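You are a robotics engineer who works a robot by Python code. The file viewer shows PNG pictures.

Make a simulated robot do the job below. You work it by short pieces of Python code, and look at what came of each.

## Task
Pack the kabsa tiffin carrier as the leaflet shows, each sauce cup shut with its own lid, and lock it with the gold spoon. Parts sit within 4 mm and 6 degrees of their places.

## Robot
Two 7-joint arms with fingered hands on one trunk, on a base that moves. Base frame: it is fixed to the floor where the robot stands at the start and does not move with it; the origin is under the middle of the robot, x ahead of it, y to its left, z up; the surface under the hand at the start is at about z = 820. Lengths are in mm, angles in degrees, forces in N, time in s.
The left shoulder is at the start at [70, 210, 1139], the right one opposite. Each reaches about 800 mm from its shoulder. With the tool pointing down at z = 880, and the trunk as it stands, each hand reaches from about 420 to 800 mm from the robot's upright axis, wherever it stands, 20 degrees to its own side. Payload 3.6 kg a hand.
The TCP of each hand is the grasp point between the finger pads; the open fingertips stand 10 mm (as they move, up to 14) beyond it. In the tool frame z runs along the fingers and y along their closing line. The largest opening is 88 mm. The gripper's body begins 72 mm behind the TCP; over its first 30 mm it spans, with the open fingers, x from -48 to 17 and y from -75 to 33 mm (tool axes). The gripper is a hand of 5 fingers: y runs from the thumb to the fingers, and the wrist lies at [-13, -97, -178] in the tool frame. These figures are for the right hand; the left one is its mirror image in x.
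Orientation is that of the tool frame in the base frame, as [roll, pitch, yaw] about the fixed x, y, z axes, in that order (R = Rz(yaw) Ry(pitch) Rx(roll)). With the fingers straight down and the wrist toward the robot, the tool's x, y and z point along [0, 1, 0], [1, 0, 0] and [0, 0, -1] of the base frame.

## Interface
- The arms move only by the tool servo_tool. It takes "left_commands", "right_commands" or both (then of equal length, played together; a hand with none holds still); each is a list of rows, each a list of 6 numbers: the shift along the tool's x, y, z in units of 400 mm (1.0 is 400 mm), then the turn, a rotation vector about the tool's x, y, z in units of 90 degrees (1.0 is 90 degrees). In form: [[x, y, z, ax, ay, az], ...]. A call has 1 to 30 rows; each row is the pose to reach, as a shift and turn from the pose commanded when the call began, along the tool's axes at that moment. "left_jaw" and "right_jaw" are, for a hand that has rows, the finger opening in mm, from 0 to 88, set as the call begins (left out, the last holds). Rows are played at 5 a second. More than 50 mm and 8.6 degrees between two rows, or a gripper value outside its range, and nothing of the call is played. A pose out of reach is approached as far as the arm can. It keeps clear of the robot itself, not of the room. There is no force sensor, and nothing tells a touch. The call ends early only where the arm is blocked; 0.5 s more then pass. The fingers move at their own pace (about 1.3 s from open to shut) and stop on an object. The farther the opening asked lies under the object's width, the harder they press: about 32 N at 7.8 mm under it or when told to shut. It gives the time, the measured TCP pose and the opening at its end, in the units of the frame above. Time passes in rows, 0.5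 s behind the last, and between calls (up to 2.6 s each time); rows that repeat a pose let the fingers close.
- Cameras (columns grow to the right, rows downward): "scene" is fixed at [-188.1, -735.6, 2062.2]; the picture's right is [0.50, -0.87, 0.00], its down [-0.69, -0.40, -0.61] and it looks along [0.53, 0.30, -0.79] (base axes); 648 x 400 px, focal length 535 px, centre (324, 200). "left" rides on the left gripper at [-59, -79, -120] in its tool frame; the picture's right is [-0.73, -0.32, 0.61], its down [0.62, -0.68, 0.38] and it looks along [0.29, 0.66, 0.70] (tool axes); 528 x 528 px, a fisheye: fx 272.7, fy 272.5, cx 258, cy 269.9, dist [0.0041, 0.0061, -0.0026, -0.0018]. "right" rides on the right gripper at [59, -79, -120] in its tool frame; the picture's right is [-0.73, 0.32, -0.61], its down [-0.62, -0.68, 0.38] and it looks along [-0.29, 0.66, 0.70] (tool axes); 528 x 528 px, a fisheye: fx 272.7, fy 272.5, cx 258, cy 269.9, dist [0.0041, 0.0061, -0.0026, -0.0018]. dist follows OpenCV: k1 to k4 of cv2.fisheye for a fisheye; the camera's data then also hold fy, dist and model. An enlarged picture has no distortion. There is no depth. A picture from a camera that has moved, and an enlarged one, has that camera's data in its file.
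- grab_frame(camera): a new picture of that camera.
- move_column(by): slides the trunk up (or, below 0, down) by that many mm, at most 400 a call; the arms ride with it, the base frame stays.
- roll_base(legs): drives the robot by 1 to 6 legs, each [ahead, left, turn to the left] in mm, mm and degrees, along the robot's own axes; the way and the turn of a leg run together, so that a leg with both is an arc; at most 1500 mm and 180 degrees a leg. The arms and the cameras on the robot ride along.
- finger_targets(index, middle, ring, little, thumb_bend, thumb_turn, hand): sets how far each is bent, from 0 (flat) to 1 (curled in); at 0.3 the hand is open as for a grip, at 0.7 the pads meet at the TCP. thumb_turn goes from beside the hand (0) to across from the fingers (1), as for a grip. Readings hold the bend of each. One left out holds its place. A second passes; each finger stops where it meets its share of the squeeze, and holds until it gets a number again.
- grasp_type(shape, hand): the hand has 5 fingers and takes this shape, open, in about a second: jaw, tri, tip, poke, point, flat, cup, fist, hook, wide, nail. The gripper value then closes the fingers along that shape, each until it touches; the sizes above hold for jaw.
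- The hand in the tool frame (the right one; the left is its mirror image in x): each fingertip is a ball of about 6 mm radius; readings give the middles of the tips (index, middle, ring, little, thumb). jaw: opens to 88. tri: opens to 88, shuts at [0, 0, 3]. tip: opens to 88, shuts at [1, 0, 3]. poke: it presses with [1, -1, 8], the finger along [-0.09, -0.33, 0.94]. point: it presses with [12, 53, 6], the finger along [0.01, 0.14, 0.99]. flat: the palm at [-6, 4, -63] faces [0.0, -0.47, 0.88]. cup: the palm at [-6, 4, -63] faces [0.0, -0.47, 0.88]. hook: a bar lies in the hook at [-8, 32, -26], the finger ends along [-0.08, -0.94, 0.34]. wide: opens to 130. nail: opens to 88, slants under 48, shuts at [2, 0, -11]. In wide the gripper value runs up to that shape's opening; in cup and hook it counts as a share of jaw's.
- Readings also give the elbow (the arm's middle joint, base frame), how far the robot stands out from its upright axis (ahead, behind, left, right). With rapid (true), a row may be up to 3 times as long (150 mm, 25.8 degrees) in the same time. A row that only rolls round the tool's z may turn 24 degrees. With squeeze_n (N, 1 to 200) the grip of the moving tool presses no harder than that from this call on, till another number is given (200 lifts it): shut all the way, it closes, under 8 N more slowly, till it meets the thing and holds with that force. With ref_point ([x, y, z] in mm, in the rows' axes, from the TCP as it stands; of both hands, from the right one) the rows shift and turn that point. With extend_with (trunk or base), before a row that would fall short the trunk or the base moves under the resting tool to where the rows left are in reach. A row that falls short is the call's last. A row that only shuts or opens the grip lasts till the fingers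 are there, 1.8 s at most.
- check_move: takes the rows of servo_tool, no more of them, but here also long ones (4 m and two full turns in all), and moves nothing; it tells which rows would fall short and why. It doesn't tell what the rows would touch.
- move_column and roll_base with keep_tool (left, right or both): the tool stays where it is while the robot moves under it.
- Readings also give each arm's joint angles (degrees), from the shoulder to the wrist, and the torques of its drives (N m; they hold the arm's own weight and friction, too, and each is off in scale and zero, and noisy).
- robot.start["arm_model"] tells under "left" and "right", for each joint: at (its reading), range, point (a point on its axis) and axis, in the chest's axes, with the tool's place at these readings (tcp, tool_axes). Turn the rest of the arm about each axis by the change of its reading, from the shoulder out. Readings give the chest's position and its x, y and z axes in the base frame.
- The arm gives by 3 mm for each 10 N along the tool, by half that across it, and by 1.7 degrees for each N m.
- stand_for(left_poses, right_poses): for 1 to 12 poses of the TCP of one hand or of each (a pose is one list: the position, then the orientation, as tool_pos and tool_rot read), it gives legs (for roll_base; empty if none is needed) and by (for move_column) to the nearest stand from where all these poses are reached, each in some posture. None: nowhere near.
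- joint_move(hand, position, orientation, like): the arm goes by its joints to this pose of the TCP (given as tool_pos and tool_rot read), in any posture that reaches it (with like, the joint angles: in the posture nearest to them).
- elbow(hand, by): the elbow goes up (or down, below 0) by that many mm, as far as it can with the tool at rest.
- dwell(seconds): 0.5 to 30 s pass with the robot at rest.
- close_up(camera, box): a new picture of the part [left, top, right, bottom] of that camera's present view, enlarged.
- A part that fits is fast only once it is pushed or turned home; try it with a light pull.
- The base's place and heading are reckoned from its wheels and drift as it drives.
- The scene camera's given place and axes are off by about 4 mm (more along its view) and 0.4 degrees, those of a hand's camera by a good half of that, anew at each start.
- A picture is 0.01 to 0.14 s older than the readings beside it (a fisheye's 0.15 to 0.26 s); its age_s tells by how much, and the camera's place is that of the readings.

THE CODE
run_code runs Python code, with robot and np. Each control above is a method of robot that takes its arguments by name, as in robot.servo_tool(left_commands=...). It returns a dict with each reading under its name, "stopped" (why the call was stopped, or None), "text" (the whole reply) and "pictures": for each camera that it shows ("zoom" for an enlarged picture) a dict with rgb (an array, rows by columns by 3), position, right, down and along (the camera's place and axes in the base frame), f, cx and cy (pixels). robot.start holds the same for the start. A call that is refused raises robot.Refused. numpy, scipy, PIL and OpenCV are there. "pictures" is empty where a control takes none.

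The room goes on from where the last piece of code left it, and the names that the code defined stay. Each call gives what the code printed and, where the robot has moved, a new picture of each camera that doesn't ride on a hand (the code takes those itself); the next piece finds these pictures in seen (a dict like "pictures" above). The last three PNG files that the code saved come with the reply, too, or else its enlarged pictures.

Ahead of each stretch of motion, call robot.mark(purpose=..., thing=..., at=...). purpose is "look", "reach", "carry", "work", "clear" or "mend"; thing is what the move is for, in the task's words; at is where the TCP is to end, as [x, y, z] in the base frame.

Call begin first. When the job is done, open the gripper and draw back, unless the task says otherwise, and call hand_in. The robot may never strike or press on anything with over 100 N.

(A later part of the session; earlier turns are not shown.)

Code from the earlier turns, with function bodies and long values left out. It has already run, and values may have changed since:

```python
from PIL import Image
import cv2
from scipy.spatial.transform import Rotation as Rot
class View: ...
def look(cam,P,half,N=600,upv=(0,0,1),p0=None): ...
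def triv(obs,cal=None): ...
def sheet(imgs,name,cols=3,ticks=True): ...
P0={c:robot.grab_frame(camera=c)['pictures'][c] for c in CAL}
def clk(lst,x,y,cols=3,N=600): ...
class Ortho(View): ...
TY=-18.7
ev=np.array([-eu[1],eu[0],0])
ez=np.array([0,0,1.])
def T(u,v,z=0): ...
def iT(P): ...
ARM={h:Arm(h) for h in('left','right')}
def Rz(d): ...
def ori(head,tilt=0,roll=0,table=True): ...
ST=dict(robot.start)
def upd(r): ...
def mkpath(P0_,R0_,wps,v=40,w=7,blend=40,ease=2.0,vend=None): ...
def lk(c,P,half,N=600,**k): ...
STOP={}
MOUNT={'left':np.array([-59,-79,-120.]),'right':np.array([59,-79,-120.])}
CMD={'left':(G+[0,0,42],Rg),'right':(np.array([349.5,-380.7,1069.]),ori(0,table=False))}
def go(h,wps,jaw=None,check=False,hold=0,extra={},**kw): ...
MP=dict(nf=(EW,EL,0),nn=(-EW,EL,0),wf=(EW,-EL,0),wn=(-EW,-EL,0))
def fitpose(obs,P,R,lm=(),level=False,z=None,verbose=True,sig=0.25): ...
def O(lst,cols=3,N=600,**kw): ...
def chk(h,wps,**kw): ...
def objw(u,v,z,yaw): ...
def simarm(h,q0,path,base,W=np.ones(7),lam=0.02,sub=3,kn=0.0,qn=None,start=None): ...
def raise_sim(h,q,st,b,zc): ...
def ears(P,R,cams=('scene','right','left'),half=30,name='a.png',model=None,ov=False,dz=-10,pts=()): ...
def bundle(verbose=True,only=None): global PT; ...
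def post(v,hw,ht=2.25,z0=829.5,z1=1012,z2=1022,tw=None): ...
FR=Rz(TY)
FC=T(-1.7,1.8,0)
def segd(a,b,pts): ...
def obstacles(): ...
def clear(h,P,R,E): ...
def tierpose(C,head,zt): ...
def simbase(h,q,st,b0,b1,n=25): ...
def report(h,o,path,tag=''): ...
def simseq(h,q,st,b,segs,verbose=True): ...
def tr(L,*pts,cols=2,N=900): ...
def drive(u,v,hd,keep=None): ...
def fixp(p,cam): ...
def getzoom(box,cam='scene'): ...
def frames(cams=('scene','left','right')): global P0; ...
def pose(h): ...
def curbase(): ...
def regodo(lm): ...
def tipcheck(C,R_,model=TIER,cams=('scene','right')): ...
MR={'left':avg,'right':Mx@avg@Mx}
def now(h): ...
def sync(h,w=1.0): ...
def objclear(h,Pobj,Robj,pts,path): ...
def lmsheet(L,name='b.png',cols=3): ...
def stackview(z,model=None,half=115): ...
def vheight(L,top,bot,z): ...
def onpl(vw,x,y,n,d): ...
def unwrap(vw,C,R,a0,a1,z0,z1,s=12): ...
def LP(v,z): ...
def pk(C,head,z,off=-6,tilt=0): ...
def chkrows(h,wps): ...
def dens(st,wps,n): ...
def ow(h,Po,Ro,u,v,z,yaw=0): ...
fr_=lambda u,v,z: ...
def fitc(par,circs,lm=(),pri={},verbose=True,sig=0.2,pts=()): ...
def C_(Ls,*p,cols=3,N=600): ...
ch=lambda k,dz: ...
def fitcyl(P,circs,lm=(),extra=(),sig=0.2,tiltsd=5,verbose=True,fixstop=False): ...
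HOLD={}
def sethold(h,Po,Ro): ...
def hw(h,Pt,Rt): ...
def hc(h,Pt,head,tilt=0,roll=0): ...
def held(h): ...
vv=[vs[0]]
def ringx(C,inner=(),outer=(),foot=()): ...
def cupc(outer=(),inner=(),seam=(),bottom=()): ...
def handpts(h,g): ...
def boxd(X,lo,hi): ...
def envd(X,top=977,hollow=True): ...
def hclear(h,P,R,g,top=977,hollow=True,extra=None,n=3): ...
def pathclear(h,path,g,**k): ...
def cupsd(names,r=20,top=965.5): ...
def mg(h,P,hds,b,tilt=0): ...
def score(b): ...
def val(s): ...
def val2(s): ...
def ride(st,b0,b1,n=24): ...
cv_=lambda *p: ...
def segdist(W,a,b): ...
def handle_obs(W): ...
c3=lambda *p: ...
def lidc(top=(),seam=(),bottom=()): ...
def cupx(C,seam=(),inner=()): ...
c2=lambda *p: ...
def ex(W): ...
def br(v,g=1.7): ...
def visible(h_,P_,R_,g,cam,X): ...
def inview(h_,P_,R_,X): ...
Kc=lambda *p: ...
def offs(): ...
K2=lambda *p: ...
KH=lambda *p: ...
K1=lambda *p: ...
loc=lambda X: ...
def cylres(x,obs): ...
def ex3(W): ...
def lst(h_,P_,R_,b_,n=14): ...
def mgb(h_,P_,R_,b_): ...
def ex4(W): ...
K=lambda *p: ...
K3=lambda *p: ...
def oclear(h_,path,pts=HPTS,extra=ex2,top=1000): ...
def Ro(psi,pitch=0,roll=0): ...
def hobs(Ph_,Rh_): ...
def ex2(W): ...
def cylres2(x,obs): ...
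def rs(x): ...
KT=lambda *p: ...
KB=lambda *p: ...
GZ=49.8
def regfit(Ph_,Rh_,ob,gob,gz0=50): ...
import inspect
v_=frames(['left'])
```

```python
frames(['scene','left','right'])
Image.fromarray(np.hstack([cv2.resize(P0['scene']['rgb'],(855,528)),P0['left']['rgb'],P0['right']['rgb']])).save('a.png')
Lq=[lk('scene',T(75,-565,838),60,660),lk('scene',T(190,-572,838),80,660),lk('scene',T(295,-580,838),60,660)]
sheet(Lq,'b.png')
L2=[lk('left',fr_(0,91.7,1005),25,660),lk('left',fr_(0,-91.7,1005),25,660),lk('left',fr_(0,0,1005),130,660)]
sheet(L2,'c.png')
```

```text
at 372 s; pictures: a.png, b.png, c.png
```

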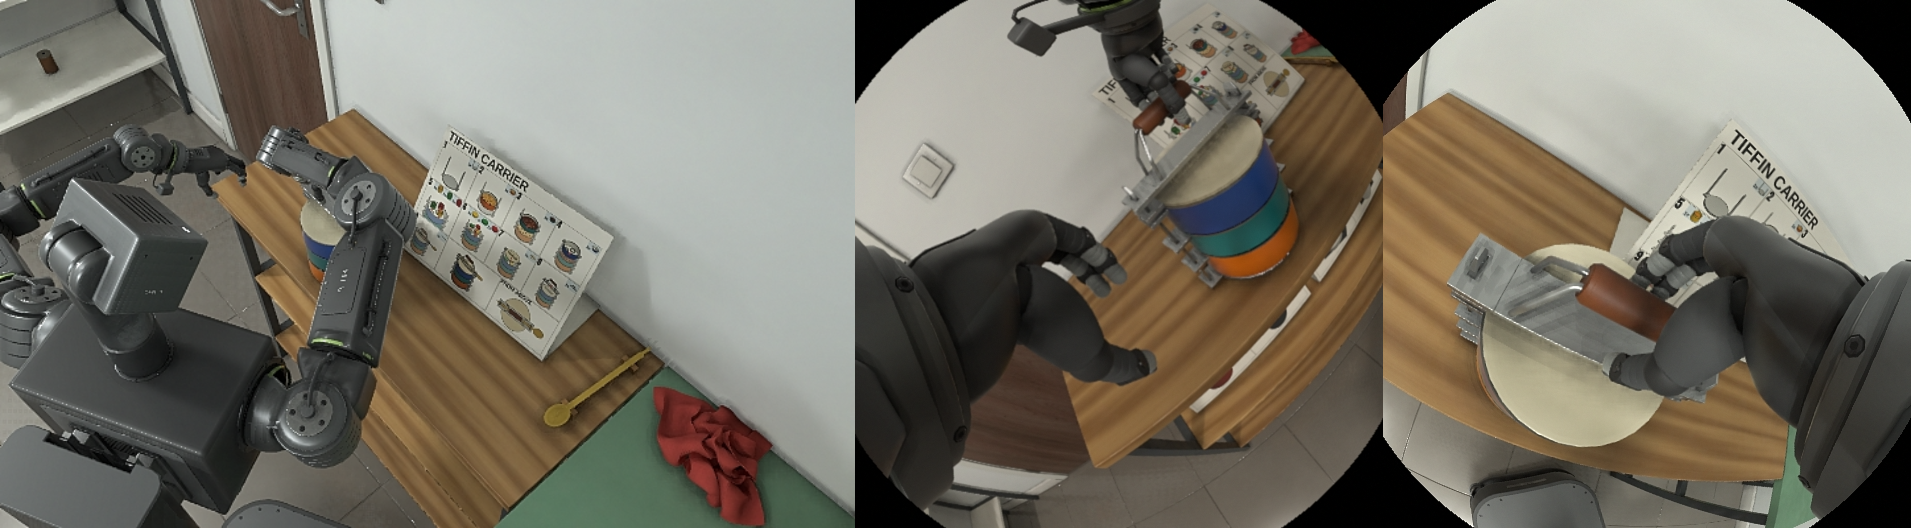

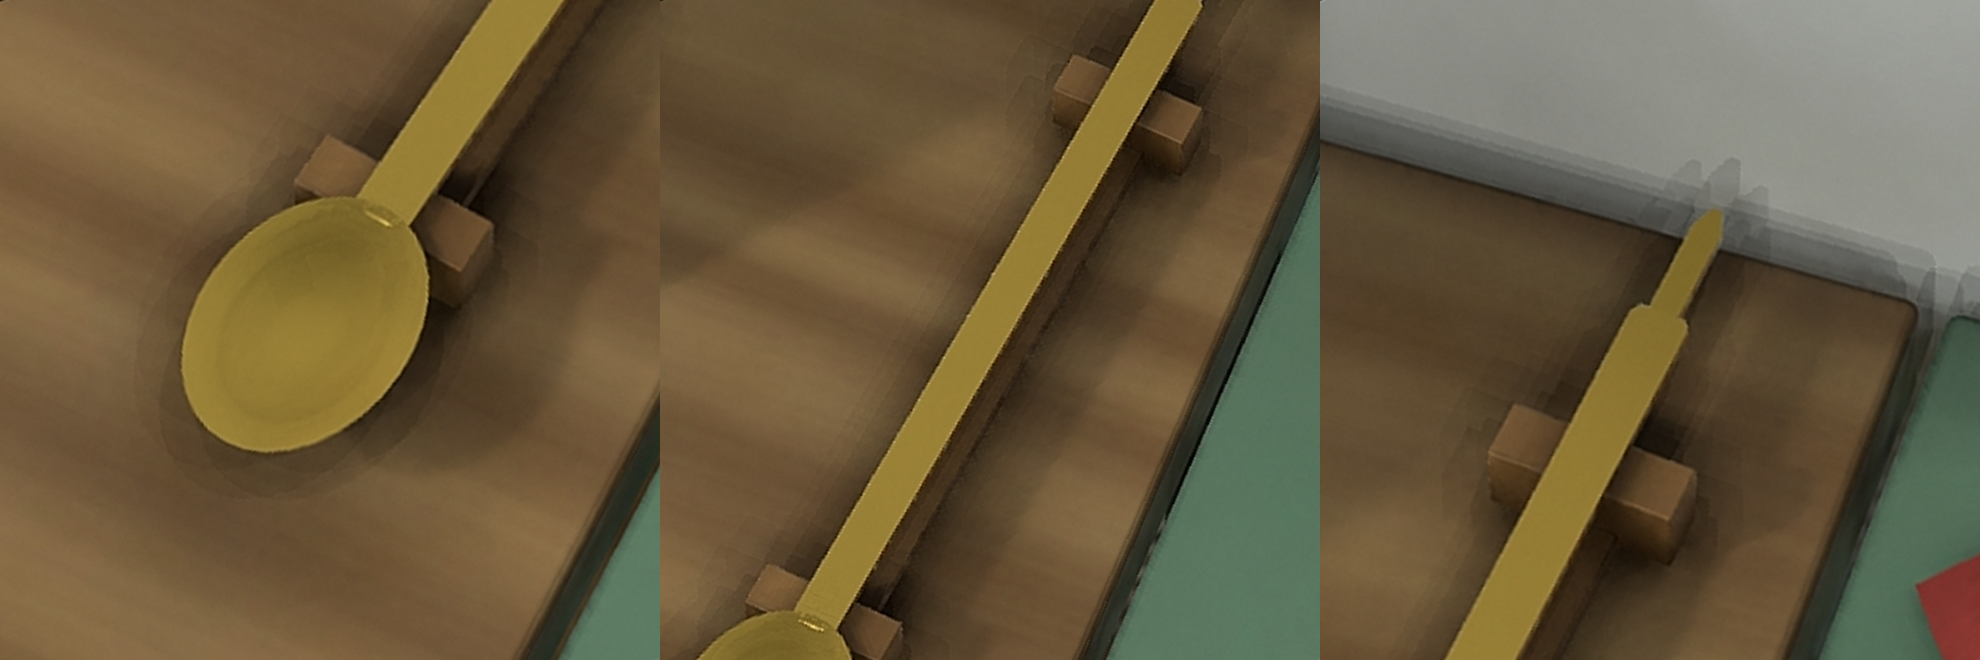

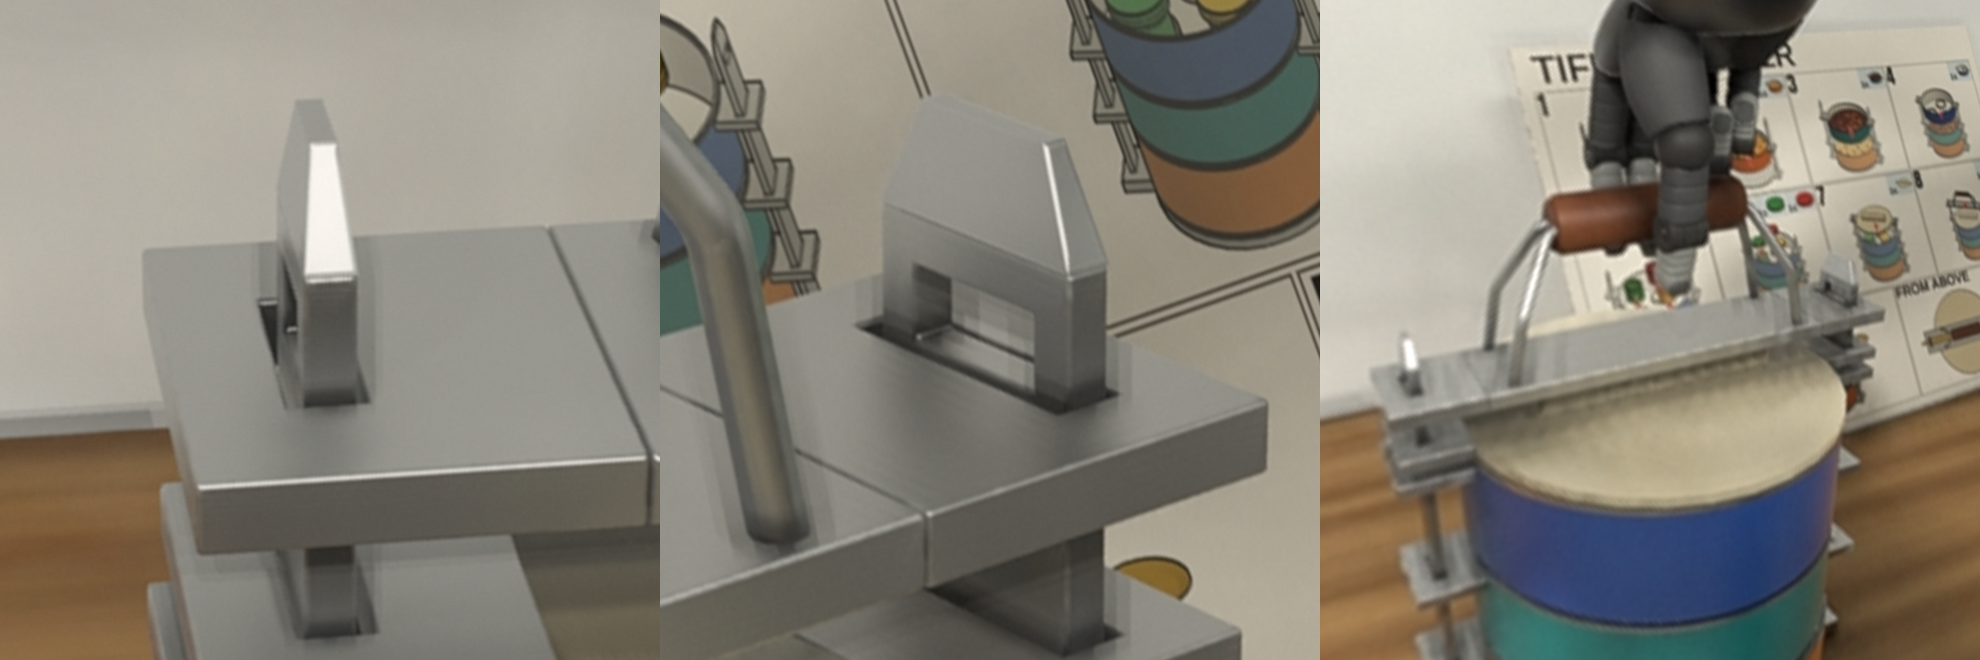

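```python
Ls=Lq
Lq=[lk('left',fr_(0,91.7,1008),27,660),lk('left',fr_(0,-91.7,1008),27,660),lk('right',fr_(0,91.7,1008),27,660)]
sheet(Lq,'c.png')
for nm,(x,y) in dict(neckL=(358,197),neckR=(410,227),bowl_end=(250,449),shL=(1631,308),shR=(1688,322),tipbL=(1650,306),tipbR=(1677,317),tip=(1718,208)).items():
    v,a,b_=clk(Ls,x,y,3,660); print(nm,iT(v.onz(a,b_,840.3)).round(1))
for nm,(x,y) in dict(n1=(329,134),n2=(296,179),n3=(494,223),n4=(462,270),f1=(1514,404),f2=(1490,448),f3=(1695,470),f4=(1673,516)).items():
    v,a,b_=clk(Ls,x,y,3,660); print(nm,iT(v.onz(a,b_,837)).round(1))
```

```text
neckL [ 100.7 -558.1  840.3]
neckR [  99.3 -569.3  840.3]
bowl_end [  46.  -563.2  840.3]
shL [ 297.  -575.7  840.3]
shR [ 297.4 -586.5  840.3]
tipbL [ 298.5 -578.8  840.3]
tipbR [ 297.8 -584.2  840.3]
tip [ 323.  -583.8  840.3]
n1 [ 111.8 -546.7  837. ]
n2 [ 100.7 -545.4  837. ]
n3 [ 108.5 -582.1  837. ]
n4 [  97.1 -581.   837. ]
f1 [ 272.6 -561.5  837. ]
f2 [ 262.2 -560.5  837. ]
f3 [ 269.4 -597.1  837. ]
f4 [ 258.9 -596.4  837. ]
at 372 s; pictures: c.png
```

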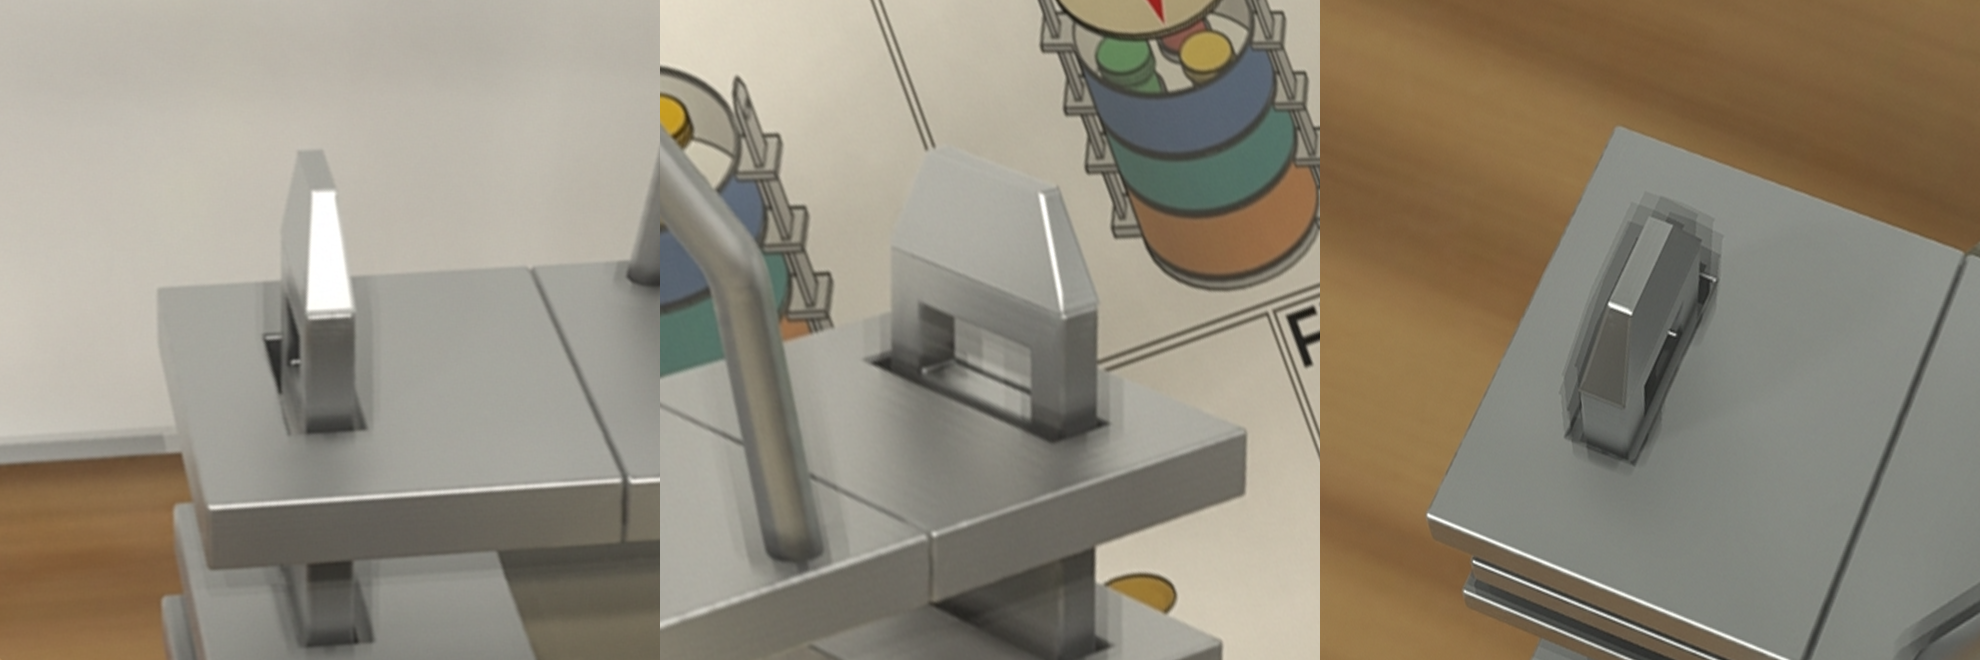

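```python
obs=O(Lq,N=660,hnf=[(159,289),(1618,127)],hnn=[(209,507),(1428,514)],hwn=[(1246,430)],s_nno=[(286,434),(1565,436)],s_nni=[(368,429),(1635,462)],s_nfo=[(263,336)],s_nfi=[(1718,280)],s_wfi=[(863,360)],s_wni=[(1056,442)],s_wno=[(1109,424)])
lm=O(Lq,N=660,nt_fo=[(298,151),(1652,217)],nt_fi=[(323,150),(1673,224)],nt_no=[(311,191),(1609,306)],nt_ni=[(335,190),(1631,314)],nb_no=[(306,317),(1580,395)],nb_ni=[(354,314),(1626,407)],wt_fi=[(927,151)],wt_ni=[(1042,192)],wt_no=[(1058,187)],wb_ni=[(1062,315)],wb_no=[(1098,303)],wb_fi=[(891,247)])
PH,RH=fitpose(obs,fr_(0,0,1002),FR,lm=lm)
# eye corners on the wide post's inner face
n=FR[:,1]; d=n@fr_(0,-89.8,0)
for nm,(x,y) in dict(top_far=(918,302),top_near=(1031,349),bot_far=(921,373),bot_near=(1031,421)).items():
    v,a,b_=K((x,y))[0]; print(nm,(FR.T@(onpl(v,a,b_,n,d)-FC)).round(1))
print(iT(FC),Rot.from_matrix(Rz(-TY)@FR).as_euler('xyz',degrees=True))
```

```text
pose [  -0.9    2.1 1002.7] roll,pitch,yaw [0.02, 0.59, -0.08] sd [0.15, 0.13, 0.15, 0.16, 0.36, 0.1] 
 res [-0.1, -0.1, 0.1, -0.2, -0.0, -0.1, -0.2, 0.2, 0.2, -0.1, 0.4, 0.0, 0.3, -0.1, -0.2, 0.1, -0.0, -0.0, 0.0, 0.1, -0.1, 0.1, 0.1, 0.1, -0.3, 0.0, 0.0, 0.0, 0.0, 0.1, -0.2, 0.1, -0.0, 0.1, 0.1, 0.3, 0.1, 0.1, -0.0, 0.0, 0.2, 0.1, 0.2, 0.1, 0.1, -0.2, 0.1, -0.5, 0.1, -0.2, 0.0, -0.0, 0.1, 0.0, -0.3, 0.1, -0.1, 0.1, -0.1, -0.1, -0.1, -0.0, -0.0, -0.3] [('left', [0.92, -1.21, 1.57, -0.02, 0.02, -0.11]), ('right', [0.59, -0.69, 0.38, 0.04, 0.03, 0.03])]
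top_far [   7.2  -89.8 1009.1]
top_near [  -7.1  -89.8 1009.1]
bot_far [   6.8  -89.8 1002.9]
bot_near [  -7.1  -89.8 1003. ]
[-1.7  1.8  0. ] [0. 0. 0.]
at 372 s; pictures: none, as the robot has not moved
```

```python
h='right'
b=curbase(); print(b)
def leafd(W):
    a=np.radians(3.8); X=W-[114,-37,0]; U=X[:,0]*np.cos(a)+X[:,1]*np.sin(a); V=-X[:,0]*np.sin(a)+X[:,1]*np.cos(a)
    n=np.array([0.8647,-0.5024]); t=np.array([0.5024,0.8647]); Y=np.c_[U,W[:,2]-823]
    return boxd(np.c_[Y@n,V,Y@t],(0,-421,0),(4,0,306)),boxd(np.c_[U,V,W[:,2]],(0,-421,822),(192,0,826))
SY=-5.15; sx=np.array([np.cos(np.radians(SY)),np.sin(np.radians(SY)),0]); sy=np.array([-sx[1],sx[0],0]); NK=np.array([100.,-563.7,0])
def ex3(W):
    X=np.c_[(W-NK)@sx,(W-NK)@sy,W[:,2]]
    d={'table':W[:,2]-822.7,'shaft':boxd(X,(0,-5.7,836.3),(224,5.7,840.3)),'rest':boxd(X,(-1,-18,822),(10.2,18,836.5)),
       'bowl':np.hypot(np.maximum(np.hypot((X[:,0]+27)*.74,X[:,1])-20,0),np.maximum(X[:,2]-842,0))}
    d['leaf'],d['leafb']=leafd(W)
    Y=W-iT(PH)
    d['grip']=segdist(Y,(0,-33,GZ),(0,33,GZ))-10.3; d['plate']=boxd(Y,(-20,-102.5,-5),(20,102.5,0))
    d['wire']=np.min([np.minimum(segdist(Y,(a*4,c*40,GZ),(a*16,c*58,22)),segdist(Y,(a*16,c*58,22),(a*16,c*60,0))) for a in(1,-1) for c in(1,-1)],axis=0)-2.2
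    return d
print(GZ)
for ro in (0,5,-5):
    R=ori(-95,0,ro); print(ro,np.round(Rz(-TY)@R,2).T.tolist())
for dz in (0,50,80,110,140):
    b2=(b[0],b[1],b[2],b[3]+dz); out=[]
    for ro in (4,):
        G=NK+24.5*sx
        out.append([mgb(h,T(G[0],G[1],841),ori(-95.15,0,ro),b2)]+[mgb(h,T(-1.7,v,1009),ori(0,0,ro),b2) for v in(-330,-250,-200,-113)])
    o=simarm('left',ST['left_joint angles'],[(CMD['left'][0]-ez*dz*t,CMD['left'][1]) for t in np.linspace(0,1,8)],b,start=CMD['left'])
    q=o[-1][0]; lo,hi=ARM['left'].rng.T
    print(dz,out,'left',q.round(),np.minimum(q-lo,hi-q).min().round(),round(o[-1][1],1))
print(ARM['right'].rng)
```

```text
(-509.52595870301684, -320.79209273354377, 29.54414861786003, 1247.5)
49.8
0 [[1.0, -0.09, 0.0], [-0.09, -1.0, 0.0], [0.0, 0.0, -1.0]]
5 [[0.99, -0.09, 0.09], [-0.09, -1.0, 0.0], [0.09, -0.01, -1.0]]
-5 [[0.99, -0.09, -0.09], [-0.09, -1.0, 0.0], [-0.09, 0.01, -1.0]]
0 [[8, 7, 11, 12, 15]] left [ 56.  64. -57. 102.  85. -47. -11.] 34.0 0.0
50 [[13, 9, 11, 12, 14]] left [ 51.  63. -59.  99.  83. -41. -14.] 40.0 0.0
80 [[15, 10, 11, 12, 15]] left [ 49.  62. -61.  97.  83. -38. -17.] 43.0 0.0
110 [[18, 11, 11, 12, 15]] left [ 46.  60. -62.  94.  83. -34. -19.] 47.0 0.0
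140 [[21, 13, 12, 13, 16]] left [ 44.  58. -62.  91.  84. -31. -23.] 50.0 0.0
[[ -66.  170.]
 [ -23.  147.]
 [-147.  147.]
 [   2.  144.]
 [-164.  164.]
 [ -81.   81.]
 [-172.  172.]]
at 372 s; pictures: none, as the robot has not moved
```

```python
G=NK+24.5*sx
for dz,ro in ((90,4),(120,4),(120,0)):
    b2=(b[0],b[1],b[2],b[3]+dz); st=(CMD[h][0]+ez*dz,CMD[h][1]); q=ST['right_joint angles']
    Rg=ori(-95.15,0,ro); Ri=ori(0,0,ro)
    segs=[('to pre',[(T(-5,-200,1090),ori(-35,0,ro)),(T(70,-520,960),ori(-88,0,ro)),(T(G[0],G[1],885),Rg)]),('down',[(T(G[0],G[1],835),Rg)]),
      ('carry',[(T(G[0]-4,G[1],885),Rg),(T(0,-540,980),ori(-80,0,ro)),(T(-2,-400,1015),ori(-15,0,ro)),(T(-2,-330,1008),Ri)]),('ins',[(T(-2,-114,1008),Ri)]),('back',[(T(-2,-215,1008),Ri)])]
    print(dz,ro); simseq(h,q,st,b2,segs)
    path=mkpath(*st,segs[0][1],v=30,w=6,blend=[100,60]); print(pathclear(h,path,34,top=1000,hollow=False,extra=ex3))
```

```text
90 4
   to pre e0 m0(j6) dq7 c(25, ('cam', 'leaf'))
   down e0 m4(j3) dq5 c(11, ('cam', 'leaf'))
   carry e18 m0(j3) dq10 c(13, ('cam', 'leaf'))
   ins e0 m3(j3) dq5 c(39, ('palm', 'post'))
   back e0 m11(j6) dq4 c(42, ('palm', 'post')) [ 100.   32. -133.  115.   44.  -70.  133.]
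[('bowl', (38.5, 'mid', 24)), ('shaft', (38.7, 'mid', 24)), ('rest', (40.0, 'mid', 24)), ('grip', (51.1, 'mid', 1))]
120 4
   to pre e0 m0(j6) dq8 c(25, ('cam', 'leaf'))
   down e0 m6(j3) dq6 c(11, ('cam', 'leaf'))
   carry e3 m0(j3) dq10 c(13, ('cam', 'leaf'))
   ins e0 m3(j3) dq5 c(39, ('palm', 'post'))
   back e0 m12(j6) dq4 c(42, ('palm', 'post')) [  96.   30. -134.  112.   40.  -68.  135.]
[('bowl', (38.5, 'mid', 24)), ('shaft', (38.7, 'mid', 24)), ('rest', (40.0, 'mid', 24)), ('table', (52.8, 'mid', 24))]
120 0
   to pre e0 m0(j6) dq9 c(19, ('cam', 'leaf'))
   down e0 m6(j3) dq7 c(11, ('cam', 'leaf'))
   carry e3 m0(j3) dq11 c(12, ('cam', 'leaf'))
   ins e0 m3(j3) dq5 c(37, ('palm', 'post'))
   back e0 m11(j6) dq4 c(40, ('palm', 'post')) [  97.   28. -134.  110.   44.  -70.  132.]
[('bowl', (38.9, 'mid', 24)), ('shaft', (39.1, 'mid', 24)), ('rest', (40.4, 'mid', 24)), ('leaf', (45.2, 'cam', 24))]
at 372 s; pictures: none, as the robot has not moved
```

```python
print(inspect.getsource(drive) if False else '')
robot.mark(purpose='clear',thing='handle',at=(CMD[h][0]+ez*115).round().tolist())
z0=ST['chest position'][2]
r=upd(robot.move_column(by=115,keep_tool='left')); print(r['stopped'],r['text'][:200])
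b=curbase(); print(b, ST['chest position'][2]-z0)
for k in('left','right'):
    print(k,iT(pose(k)[0]),iT(CMD[k][0]),ST[k+'_joint angles'])
CMD[h]=(CMD[h][0]+ez*115,CMD[h][1])
now('left'); now(h)
```

```text
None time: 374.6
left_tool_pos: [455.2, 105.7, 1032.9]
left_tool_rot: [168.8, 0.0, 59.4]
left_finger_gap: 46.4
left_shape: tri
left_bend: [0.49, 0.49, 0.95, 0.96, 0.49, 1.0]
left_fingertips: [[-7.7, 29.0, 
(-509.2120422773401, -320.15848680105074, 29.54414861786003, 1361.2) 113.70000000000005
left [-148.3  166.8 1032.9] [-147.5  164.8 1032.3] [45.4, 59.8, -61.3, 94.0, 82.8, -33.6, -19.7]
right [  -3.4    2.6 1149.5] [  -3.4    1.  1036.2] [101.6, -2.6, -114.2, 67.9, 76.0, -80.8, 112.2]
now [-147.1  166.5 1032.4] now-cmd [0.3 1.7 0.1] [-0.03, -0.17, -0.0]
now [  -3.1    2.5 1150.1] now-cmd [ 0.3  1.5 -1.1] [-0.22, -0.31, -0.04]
at 375 s; pictures: scene
```

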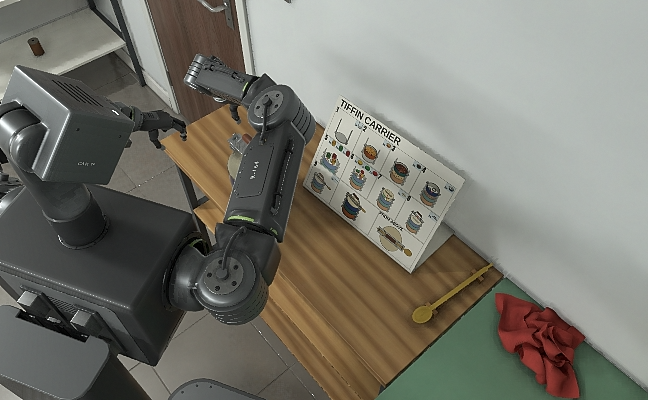

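```python
CMD[h]=(CMD[h][0]+np.array(ev)*1.2-ez*1.2,CMD[h][1])
ro=4; Rg=ori(-95.15,0,ro); Ri=ori(0,0,ro)
w1=[(T(-5,-200,1100),ori(-35,0,ro)),(T(70,-520,960),ori(-88,0,ro)),(T(G[0],G[1],880),Rg)]
w2=[(T(G[0],G[1],838),Rg)]
w3=[(T(G[0]-4,G[1],885),Rg),(T(0,-540,980),ori(-80,0,ro)),(T(-2,-400,1015),ori(-15,0,ro)),(T(-2,-330,1008),Ri),(T(-2,-114,1008),Ri),(T(-2,-215,1008),Ri)]
print(chk(h,w1)); print(chk(h,w1+w2,blend=1)); print(chk(h,w1+w2+w3,blend=1))
frames(['scene','left','right'])
Lq=[lk('right',fr_(0,0,1000),130,660),lk('right',fr_(0,-91.7,1005),30,660),lk('left',fr_(0,0,960),150,660)]
sheet(Lq,'c.png')
```

```text
every row is in reach
every row is in reach
right hand would fall short: row 17, 18, 19, 20 (row 17: joint 3, 6 at its end (1 is at the shoulder); short by 17.0 mm and 5.0 degrees; another posture of the arm reaches the last pose; with extend_with the robot looks for a place from which the rows are in reach)
at 375 s; pictures: scene, c.png
```

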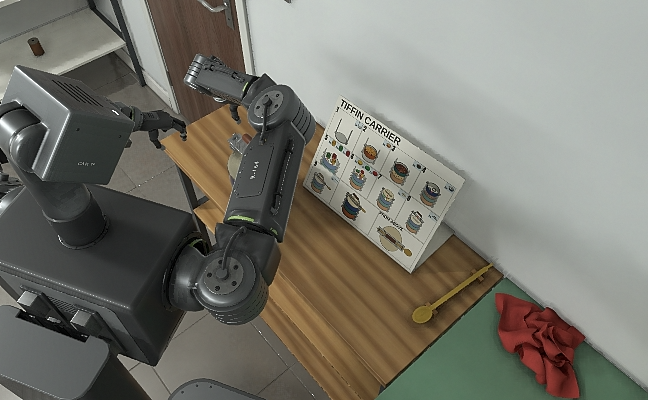

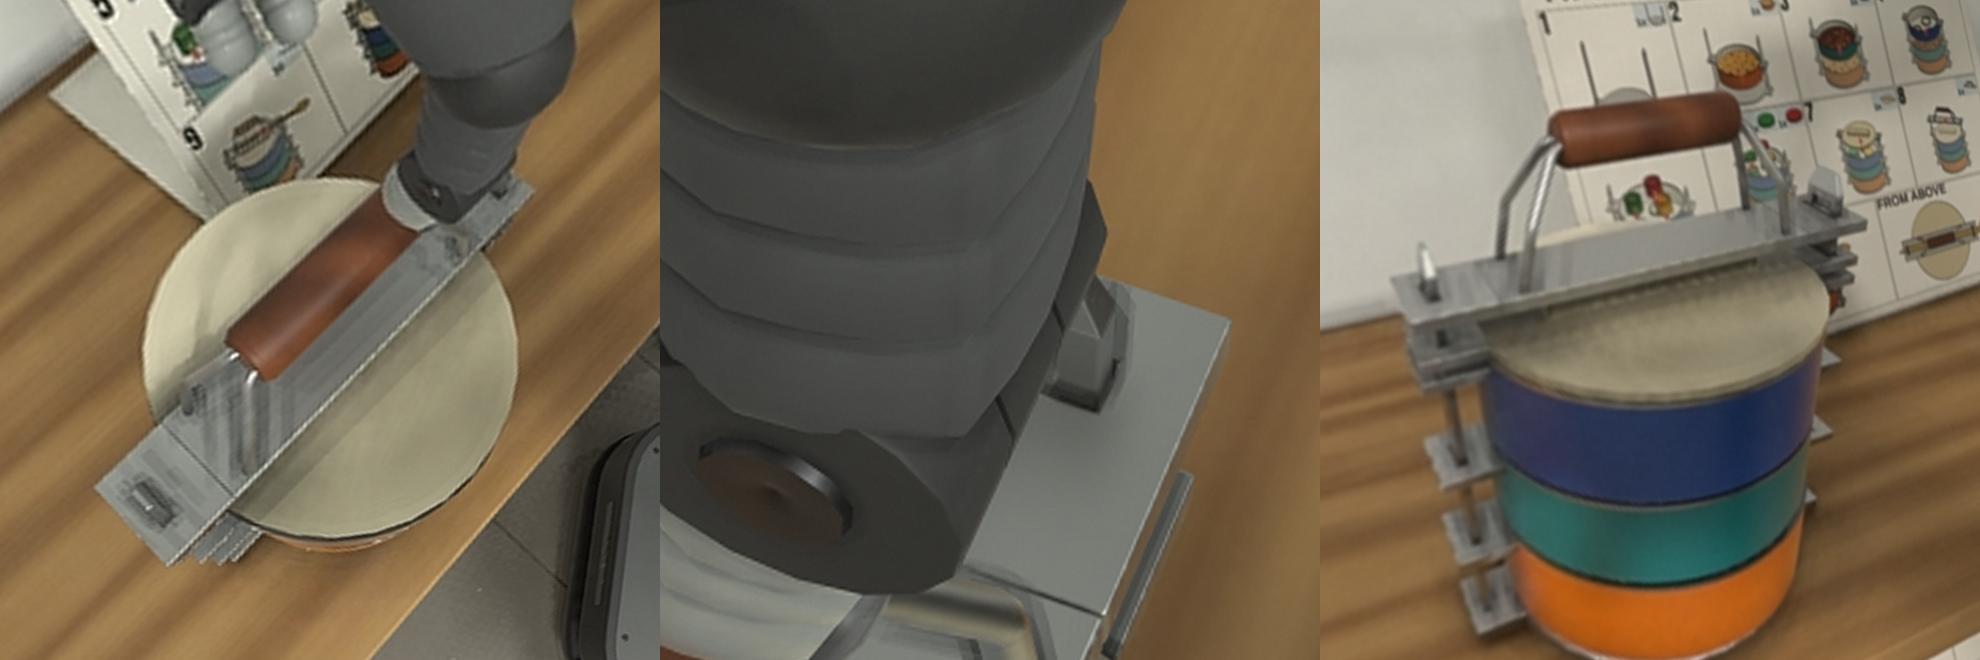

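```python
for hd in (-95,-80,-65,-50,-35,-20,0):
    print(hd,[(u,v,z,mgb(h,T(u,v,z),ori(hd,0,4),b)) for (u,v,z) in ((100,-570,900),(60,-580,950),(30,-580,1000),(30,-500,1010),(30,-420,1020),(10,-360,1015),(0,-330,1008))])
```

```text
-95 [(100, -570, 900, 12), (60, -580, 950, 6), (30, -580, 1000, -1), (30, -500, 1010, -1), (30, -420, 1020, -1), (10, -360, 1015, -1), (0, -330, 1008, -1)]
-80 [(100, -570, 900, 14), (60, -580, 950, 7), (30, -580, 1000, -1), (30, -500, 1010, -1), (30, -420, 1020, -1), (10, -360, 1015, -1), (0, -330, 1008, -1)]
-65 [(100, -570, 900, 18), (60, -580, 950, 9), (30, -580, 1000, -1), (30, -500, 1010, -1), (30, -420, 1020, 0), (10, -360, 1015, -1), (0, -330, 1008, -1)]
-50 [(100, -570, 900, 23), (60, -580, 950, 14), (30, -580, 1000, -1), (30, -500, 1010, 1), (30, -420, 1020, 0), (10, -360, 1015, 1), (0, -330, 1008, 3)]
-35 [(100, -570, 900, 30), (60, -580, 950, 23), (30, -580, 1000, 20), (30, -500, 1010, 5), (30, -420, 1020, 3), (10, -360, 1015, 3), (0, -330, 1008, 2)]
-20 [(100, -570, 900, 40), (60, -580, 950, 18), (30, -580, 1000, 24), (30, -500, 1010, 16), (30, -420, 1020, 9), (10, -360, 1015, 4), (0, -330, 1008, 4)]
0 [(100, -570, 900, 55), (60, -580, 950, 40), (30, -580, 1000, 27), (30, -500, 1010, 21), (30, -420, 1020, 19), (10, -360, 1015, 14), (0, -330, 1008, 11)]
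at 375 s; pictures: none, as the robot has not moved
```

```python
w3=[(T(G[0]-6,G[1]-2,880),Rg),(T(72,-610,930),ori(-70,0,ro)),(T(38,-605,970),ori(-42,0,ro)),(T(15,-500,1005),ori(-12,0,ro)),(T(-2,-335,1008),Ri)]
w4=[(T(-2,-114,1008),Ri),(T(-2,-215,1008),Ri)]
print(chk(h,w1+w2+w3+w4,blend=1))
st=CMD[h]; q=ST['right_joint angles']
simseq(h,q,st,b,[('pre',w1),('down',w2),('carry',w3),('ins',w4[:1]),('back',w4[1:])])
SPT=np.array([[x,y,0] for x in np.arange(-54,225,8) for y in (-6,6)]+[[224,0,0],[-27,20,0],[-27,-20,0],[-27,0,-8]],float)
Rs0=Rz(TY+SY); P_,R_=w2[0]; HOLD[h]=(R_.T@(T(NK[0],NK[1],838.3)-P_),R_.T@Rs0)
def ex4(W):
    d=ex3(W); [d.pop(k) for k in('shaft','bowl')]; return d
path=mkpath(*w2[0],w3,v=30,w=5,blend=[25,60,60,60]); print(len(path),oclear(h,path[3:],pts=SPT,extra=ex4,top=1003)); print(pathclear(h,path[3:],12,top=1003,hollow=False,extra=ex4))
path=mkpath(*CMD[h],w1,v=40,w=6,blend=[100,60]); print(len(path),pathclear(h,path,26,top=1003,hollow=False,extra=ex3))
print([mgb(h,*p,b) for p in path[::2]])
```

```text
every row is in reach
   pre e0 m0(j6) dq8 c(24, ('cam', 'leaf'))
   down e0 m6(j3) dq5 c(12, ('cam', 'leaf'))
   carry e0 m0(j3) dq10 c(14, ('cam', 'leaf'))
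   ins e0 m8(j6) dq5 c(39, ('palm', 'post'))
   back e0 m8(j6) dq4 c(42, ('palm', 'post')) [  92.   35. -127.  113.   39.  -73.  130.]
26 [('leaf', (29.0, 8)), ('wall', (31.3, 0)), ('plate', (35.5, 22)), ('ears', (35.7, 22)), ('wpost', (43.7, 22))]
[('rest', (49.6, 'thumb', 0)), ('table', (62.9, 'mid', 0)), ('leaf', (87.0, 'cam', 0)), ('leafb', (126.8, 'thumb', 0))]
19 [('shaft', (32.6, 'mid', 18)), ('bowl', (33.1, 'mid', 18)), ('rest', (34.8, 'mid', 18)), ('table', (47.8, 'mid', 18))]
[13, 11, 9, 6, 3, 1, 2, 5, 11, 15]
at 375 s; pictures: scene
```

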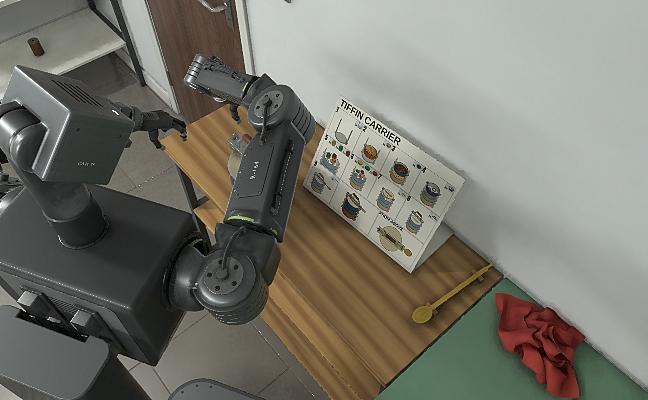

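```python
w1=[(T(25,-260,1085),ori(-12,0,ro)),(T(95,-545,935),ori(-58,0,ro)),(T(G[0],G[1],870),Rg)]
path=mkpath(*CMD[h],w1,v=40,w=6,blend=[120,50]); print(len(path),pathclear(h,path,26,top=1003,hollow=False,extra=ex3))
print([mgb(h,*p,b) for p in path[::2]]); print(chk(h,w1+w2+w3+w4,blend=1)); print(chk(h,w1,v=40,w=6,blend=[120,50]))
simseq(h,q,st,b,[('pre',w1),('down',w2),('carry',w3),('ins',w4[:1]),('back',w4[1:])])
for s in (0,-27,100,197,224):
    X=T(*(NK+s*sx)[:2],840); print(s,inview(h,*w1[-1],X),inview(h,*w2[0],X))
```

```text
24 [('shaft', (23.4, 'mid', 23)), ('bowl', (24.6, 'mid', 23)), ('rest', (25.0, 'mid', 23)), ('table', (37.8, 'mid', 23))]
[13, 14, 12, 10, 8, 6, 8, 11, 12, 14, 15, 16]
every row is in reach
every row is in reach
   pre e0 m0(j6) dq7 c(20, ('cam', 'leaf'))
   down e0 m15(j3) dq4 c(12, ('cam', 'leaf'))
   carry e0 m0(j3) dq10 c(14, ('cam', 'leaf'))
   ins e0 m8(j6) dq5 c(39, ('palm', 'post'))
   back e0 m8(j6) dq4 c(42, ('palm', 'post')) [  92.   35. -127.  113.   39.  -73.  129.]
0 [254.0, 353.0] [284.0, 342.0]
-27 [283.0, 371.0] [315.0, 363.0]
100 [130.0, 265.0] [141.0, 238.0]
197 [31.0, 180.0] [30.0, 144.0]
224 [12.0, 161.0] [10.0, 126.0]
at 375 s; pictures: scene
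```

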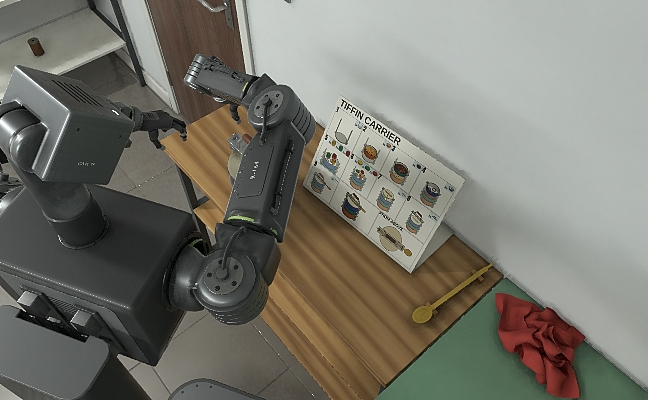

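```python
w1[-1]=(T(G[0],G[1],864),Rg)
robot.mark(purpose='reach',thing='gold spoon',at=w1[-1][0].round().tolist())
go(h,w1,jaw=24,v=40,w=6,blend=[120,50],hold=1)
print(ST['right_joint angles'],ST['right_fingertips'])
frames(['scene','left','right']); now(h)
S=lambda s,t=0,z=840.3:T(*(NK+s*sx+t*sy)[:2],z)
Lq=[lk('right',S(10,0,845),45,660),lk('right',S(205),32,660),lk('scene',S(10,0,845),50,660),lk('right',S(-25),40,660),lk('right',S(165),32,660),lk('scene',S(205),40,660)]
sheet([br(v,1.4) for v in Lq],'c.png'); Image.fromarray(P0['right']['rgb']).save('a.png')
```

```text
right T [ 125.  -567.6  865.7] rot [180.0, -4.4, -23.9] gap 25.4 q [63.9, 48.9, -116.2, 56.5, 70.2, -69.3, 151.4] t 380.6 stopped None
  meas-cmd [ 0.6 -1.7  1.7] [-0.04, -0.4, -0.11]
[63.9, 48.9, -116.2, 56.5, 70.2, -69.3, 151.4] [[7.3, 18.3, 2.1], [-7.7, 18.1, 3.6], [-21.1, -6.4, -47.4], [-29.7, -7.0, -52.2], [-0.1, -18.4, 1.6]]
now [ 124.5 -566.4  865.5] now-cmd [ 0.1 -0.5  1.5] [-0.25, -0.48, -0.05]
at 381 s; pictures: scene, c.png, a.png
```

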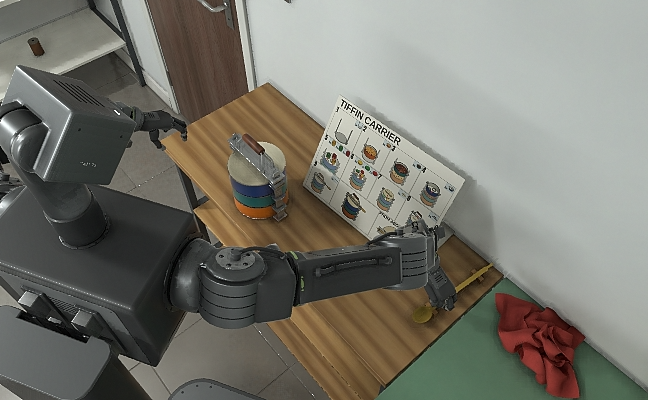

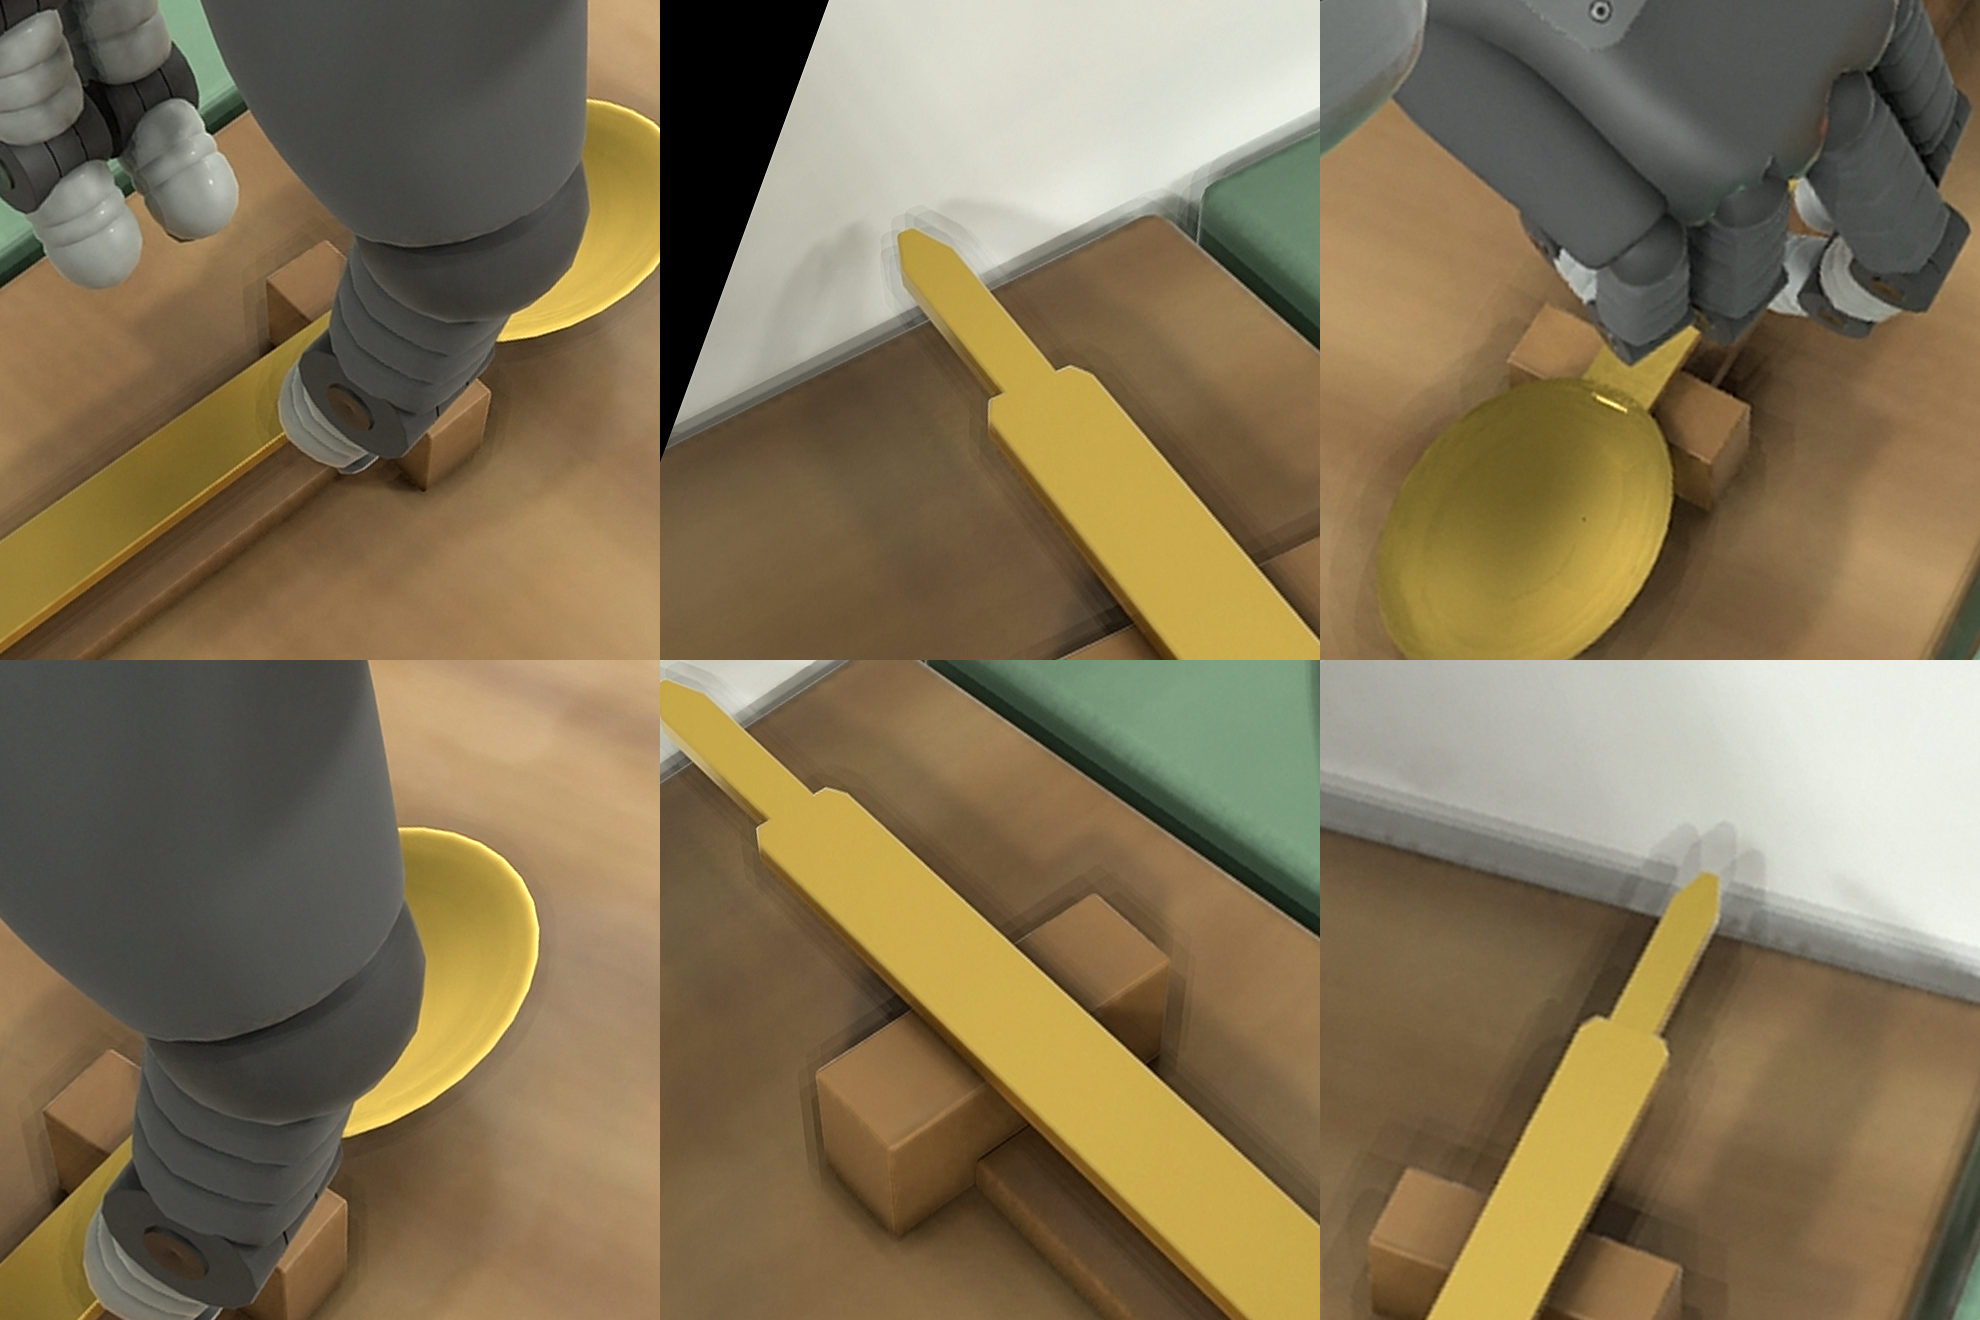

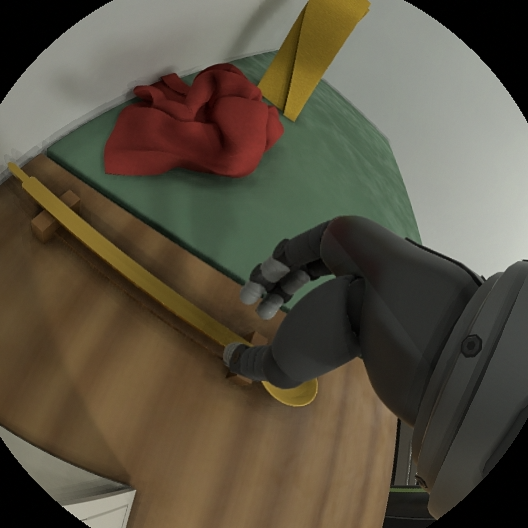

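```python
KS=lambda *p:C_(Ls,*p,N=660)
def sp(X): 
    X=iT(X); return np.round([ (X-NK)@sx,(X-NK)@sy,X[2]],1)
prs=dict(n1=K((427,432),(1548,305)),n2=K((489,388),(1509,355)),n3=K((267,277),(1749,405)),n4=K((330,240),(1712,456)),
 f1=K((817,1072),(1406,1166)),f2=K((891,1148))+KS((1490,448)),f3=K((1097,893),(1681,1265)),f4=K((1170,962))+KS((1673,516)),
 tip=K((905,231),(1711,874)),shL=K((989,400),(1594,1016)),shR=K((1070,366),(1664,1038)))
for k,o in prs.items():
    X,e=triv(o); print(k,sp(X),e, 'scene@z',sp(o[1][0].onz(o[1][1],o[1][2],837 if k[0] in 'nf' else 840.3)))
Lr=Lq
Lq=[lk('right',S(217,0,839),11,660),lk('right',S(195,0,839),11,660),lk('right',S(163,5,838),11,660),lk('right',S(60,3,838),11,660),lk('right',S(110,3,838),11,660),lk('right',pose(h)[0]-ez*8,32,660)]
sheet([br(v,1.4) for v in Lq],'c.png')
```

```text
n1 [  8.5  17.6 838.9] [0.46, 0.46] scene@z [  9.7  17.8 837. ]
n2 [ -2.3  18.3 839.7] [0.57, 0.57] scene@z [ -0.8  18.6 837. ]
n3 [  8.6 -17.2 838.7] [0.9, 0.9] scene@z [ 10.  -17.3 837. ]
n4 [ -2.4 -16.4 839.3] [1.37, 1.37] scene@z [ -0.3 -16.8 837. ]
f1 [170.7  17.5 837.4] [0.84, 0.84] scene@z [171.9  17.8 837. ]
f2 [159.5  17.4 837.7] [1.18, 1.18] scene@z [161.3  17.7 837. ]
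f3 [170.7 -18.4 837.3] [0.99, 0.99] scene@z [172.  -18.2 837. ]
f4 [159.7 -18.4 836.8] [1.32, 1.32] scene@z [161.2 -18.3 837. ]
tip [223.5  -0.2 839.3] [0.67, 0.67] scene@z [223.6  -0.1 840.3]
shL [198.2   4.6 839.9] [0.74, 0.74] scene@z [198.8   4.7 840.3]
shR [198.5  -4.5 839.8] [0.9, 0.9] scene@z [199.2  -4.3 840.3]
at 381 s; pictures: c.png
```

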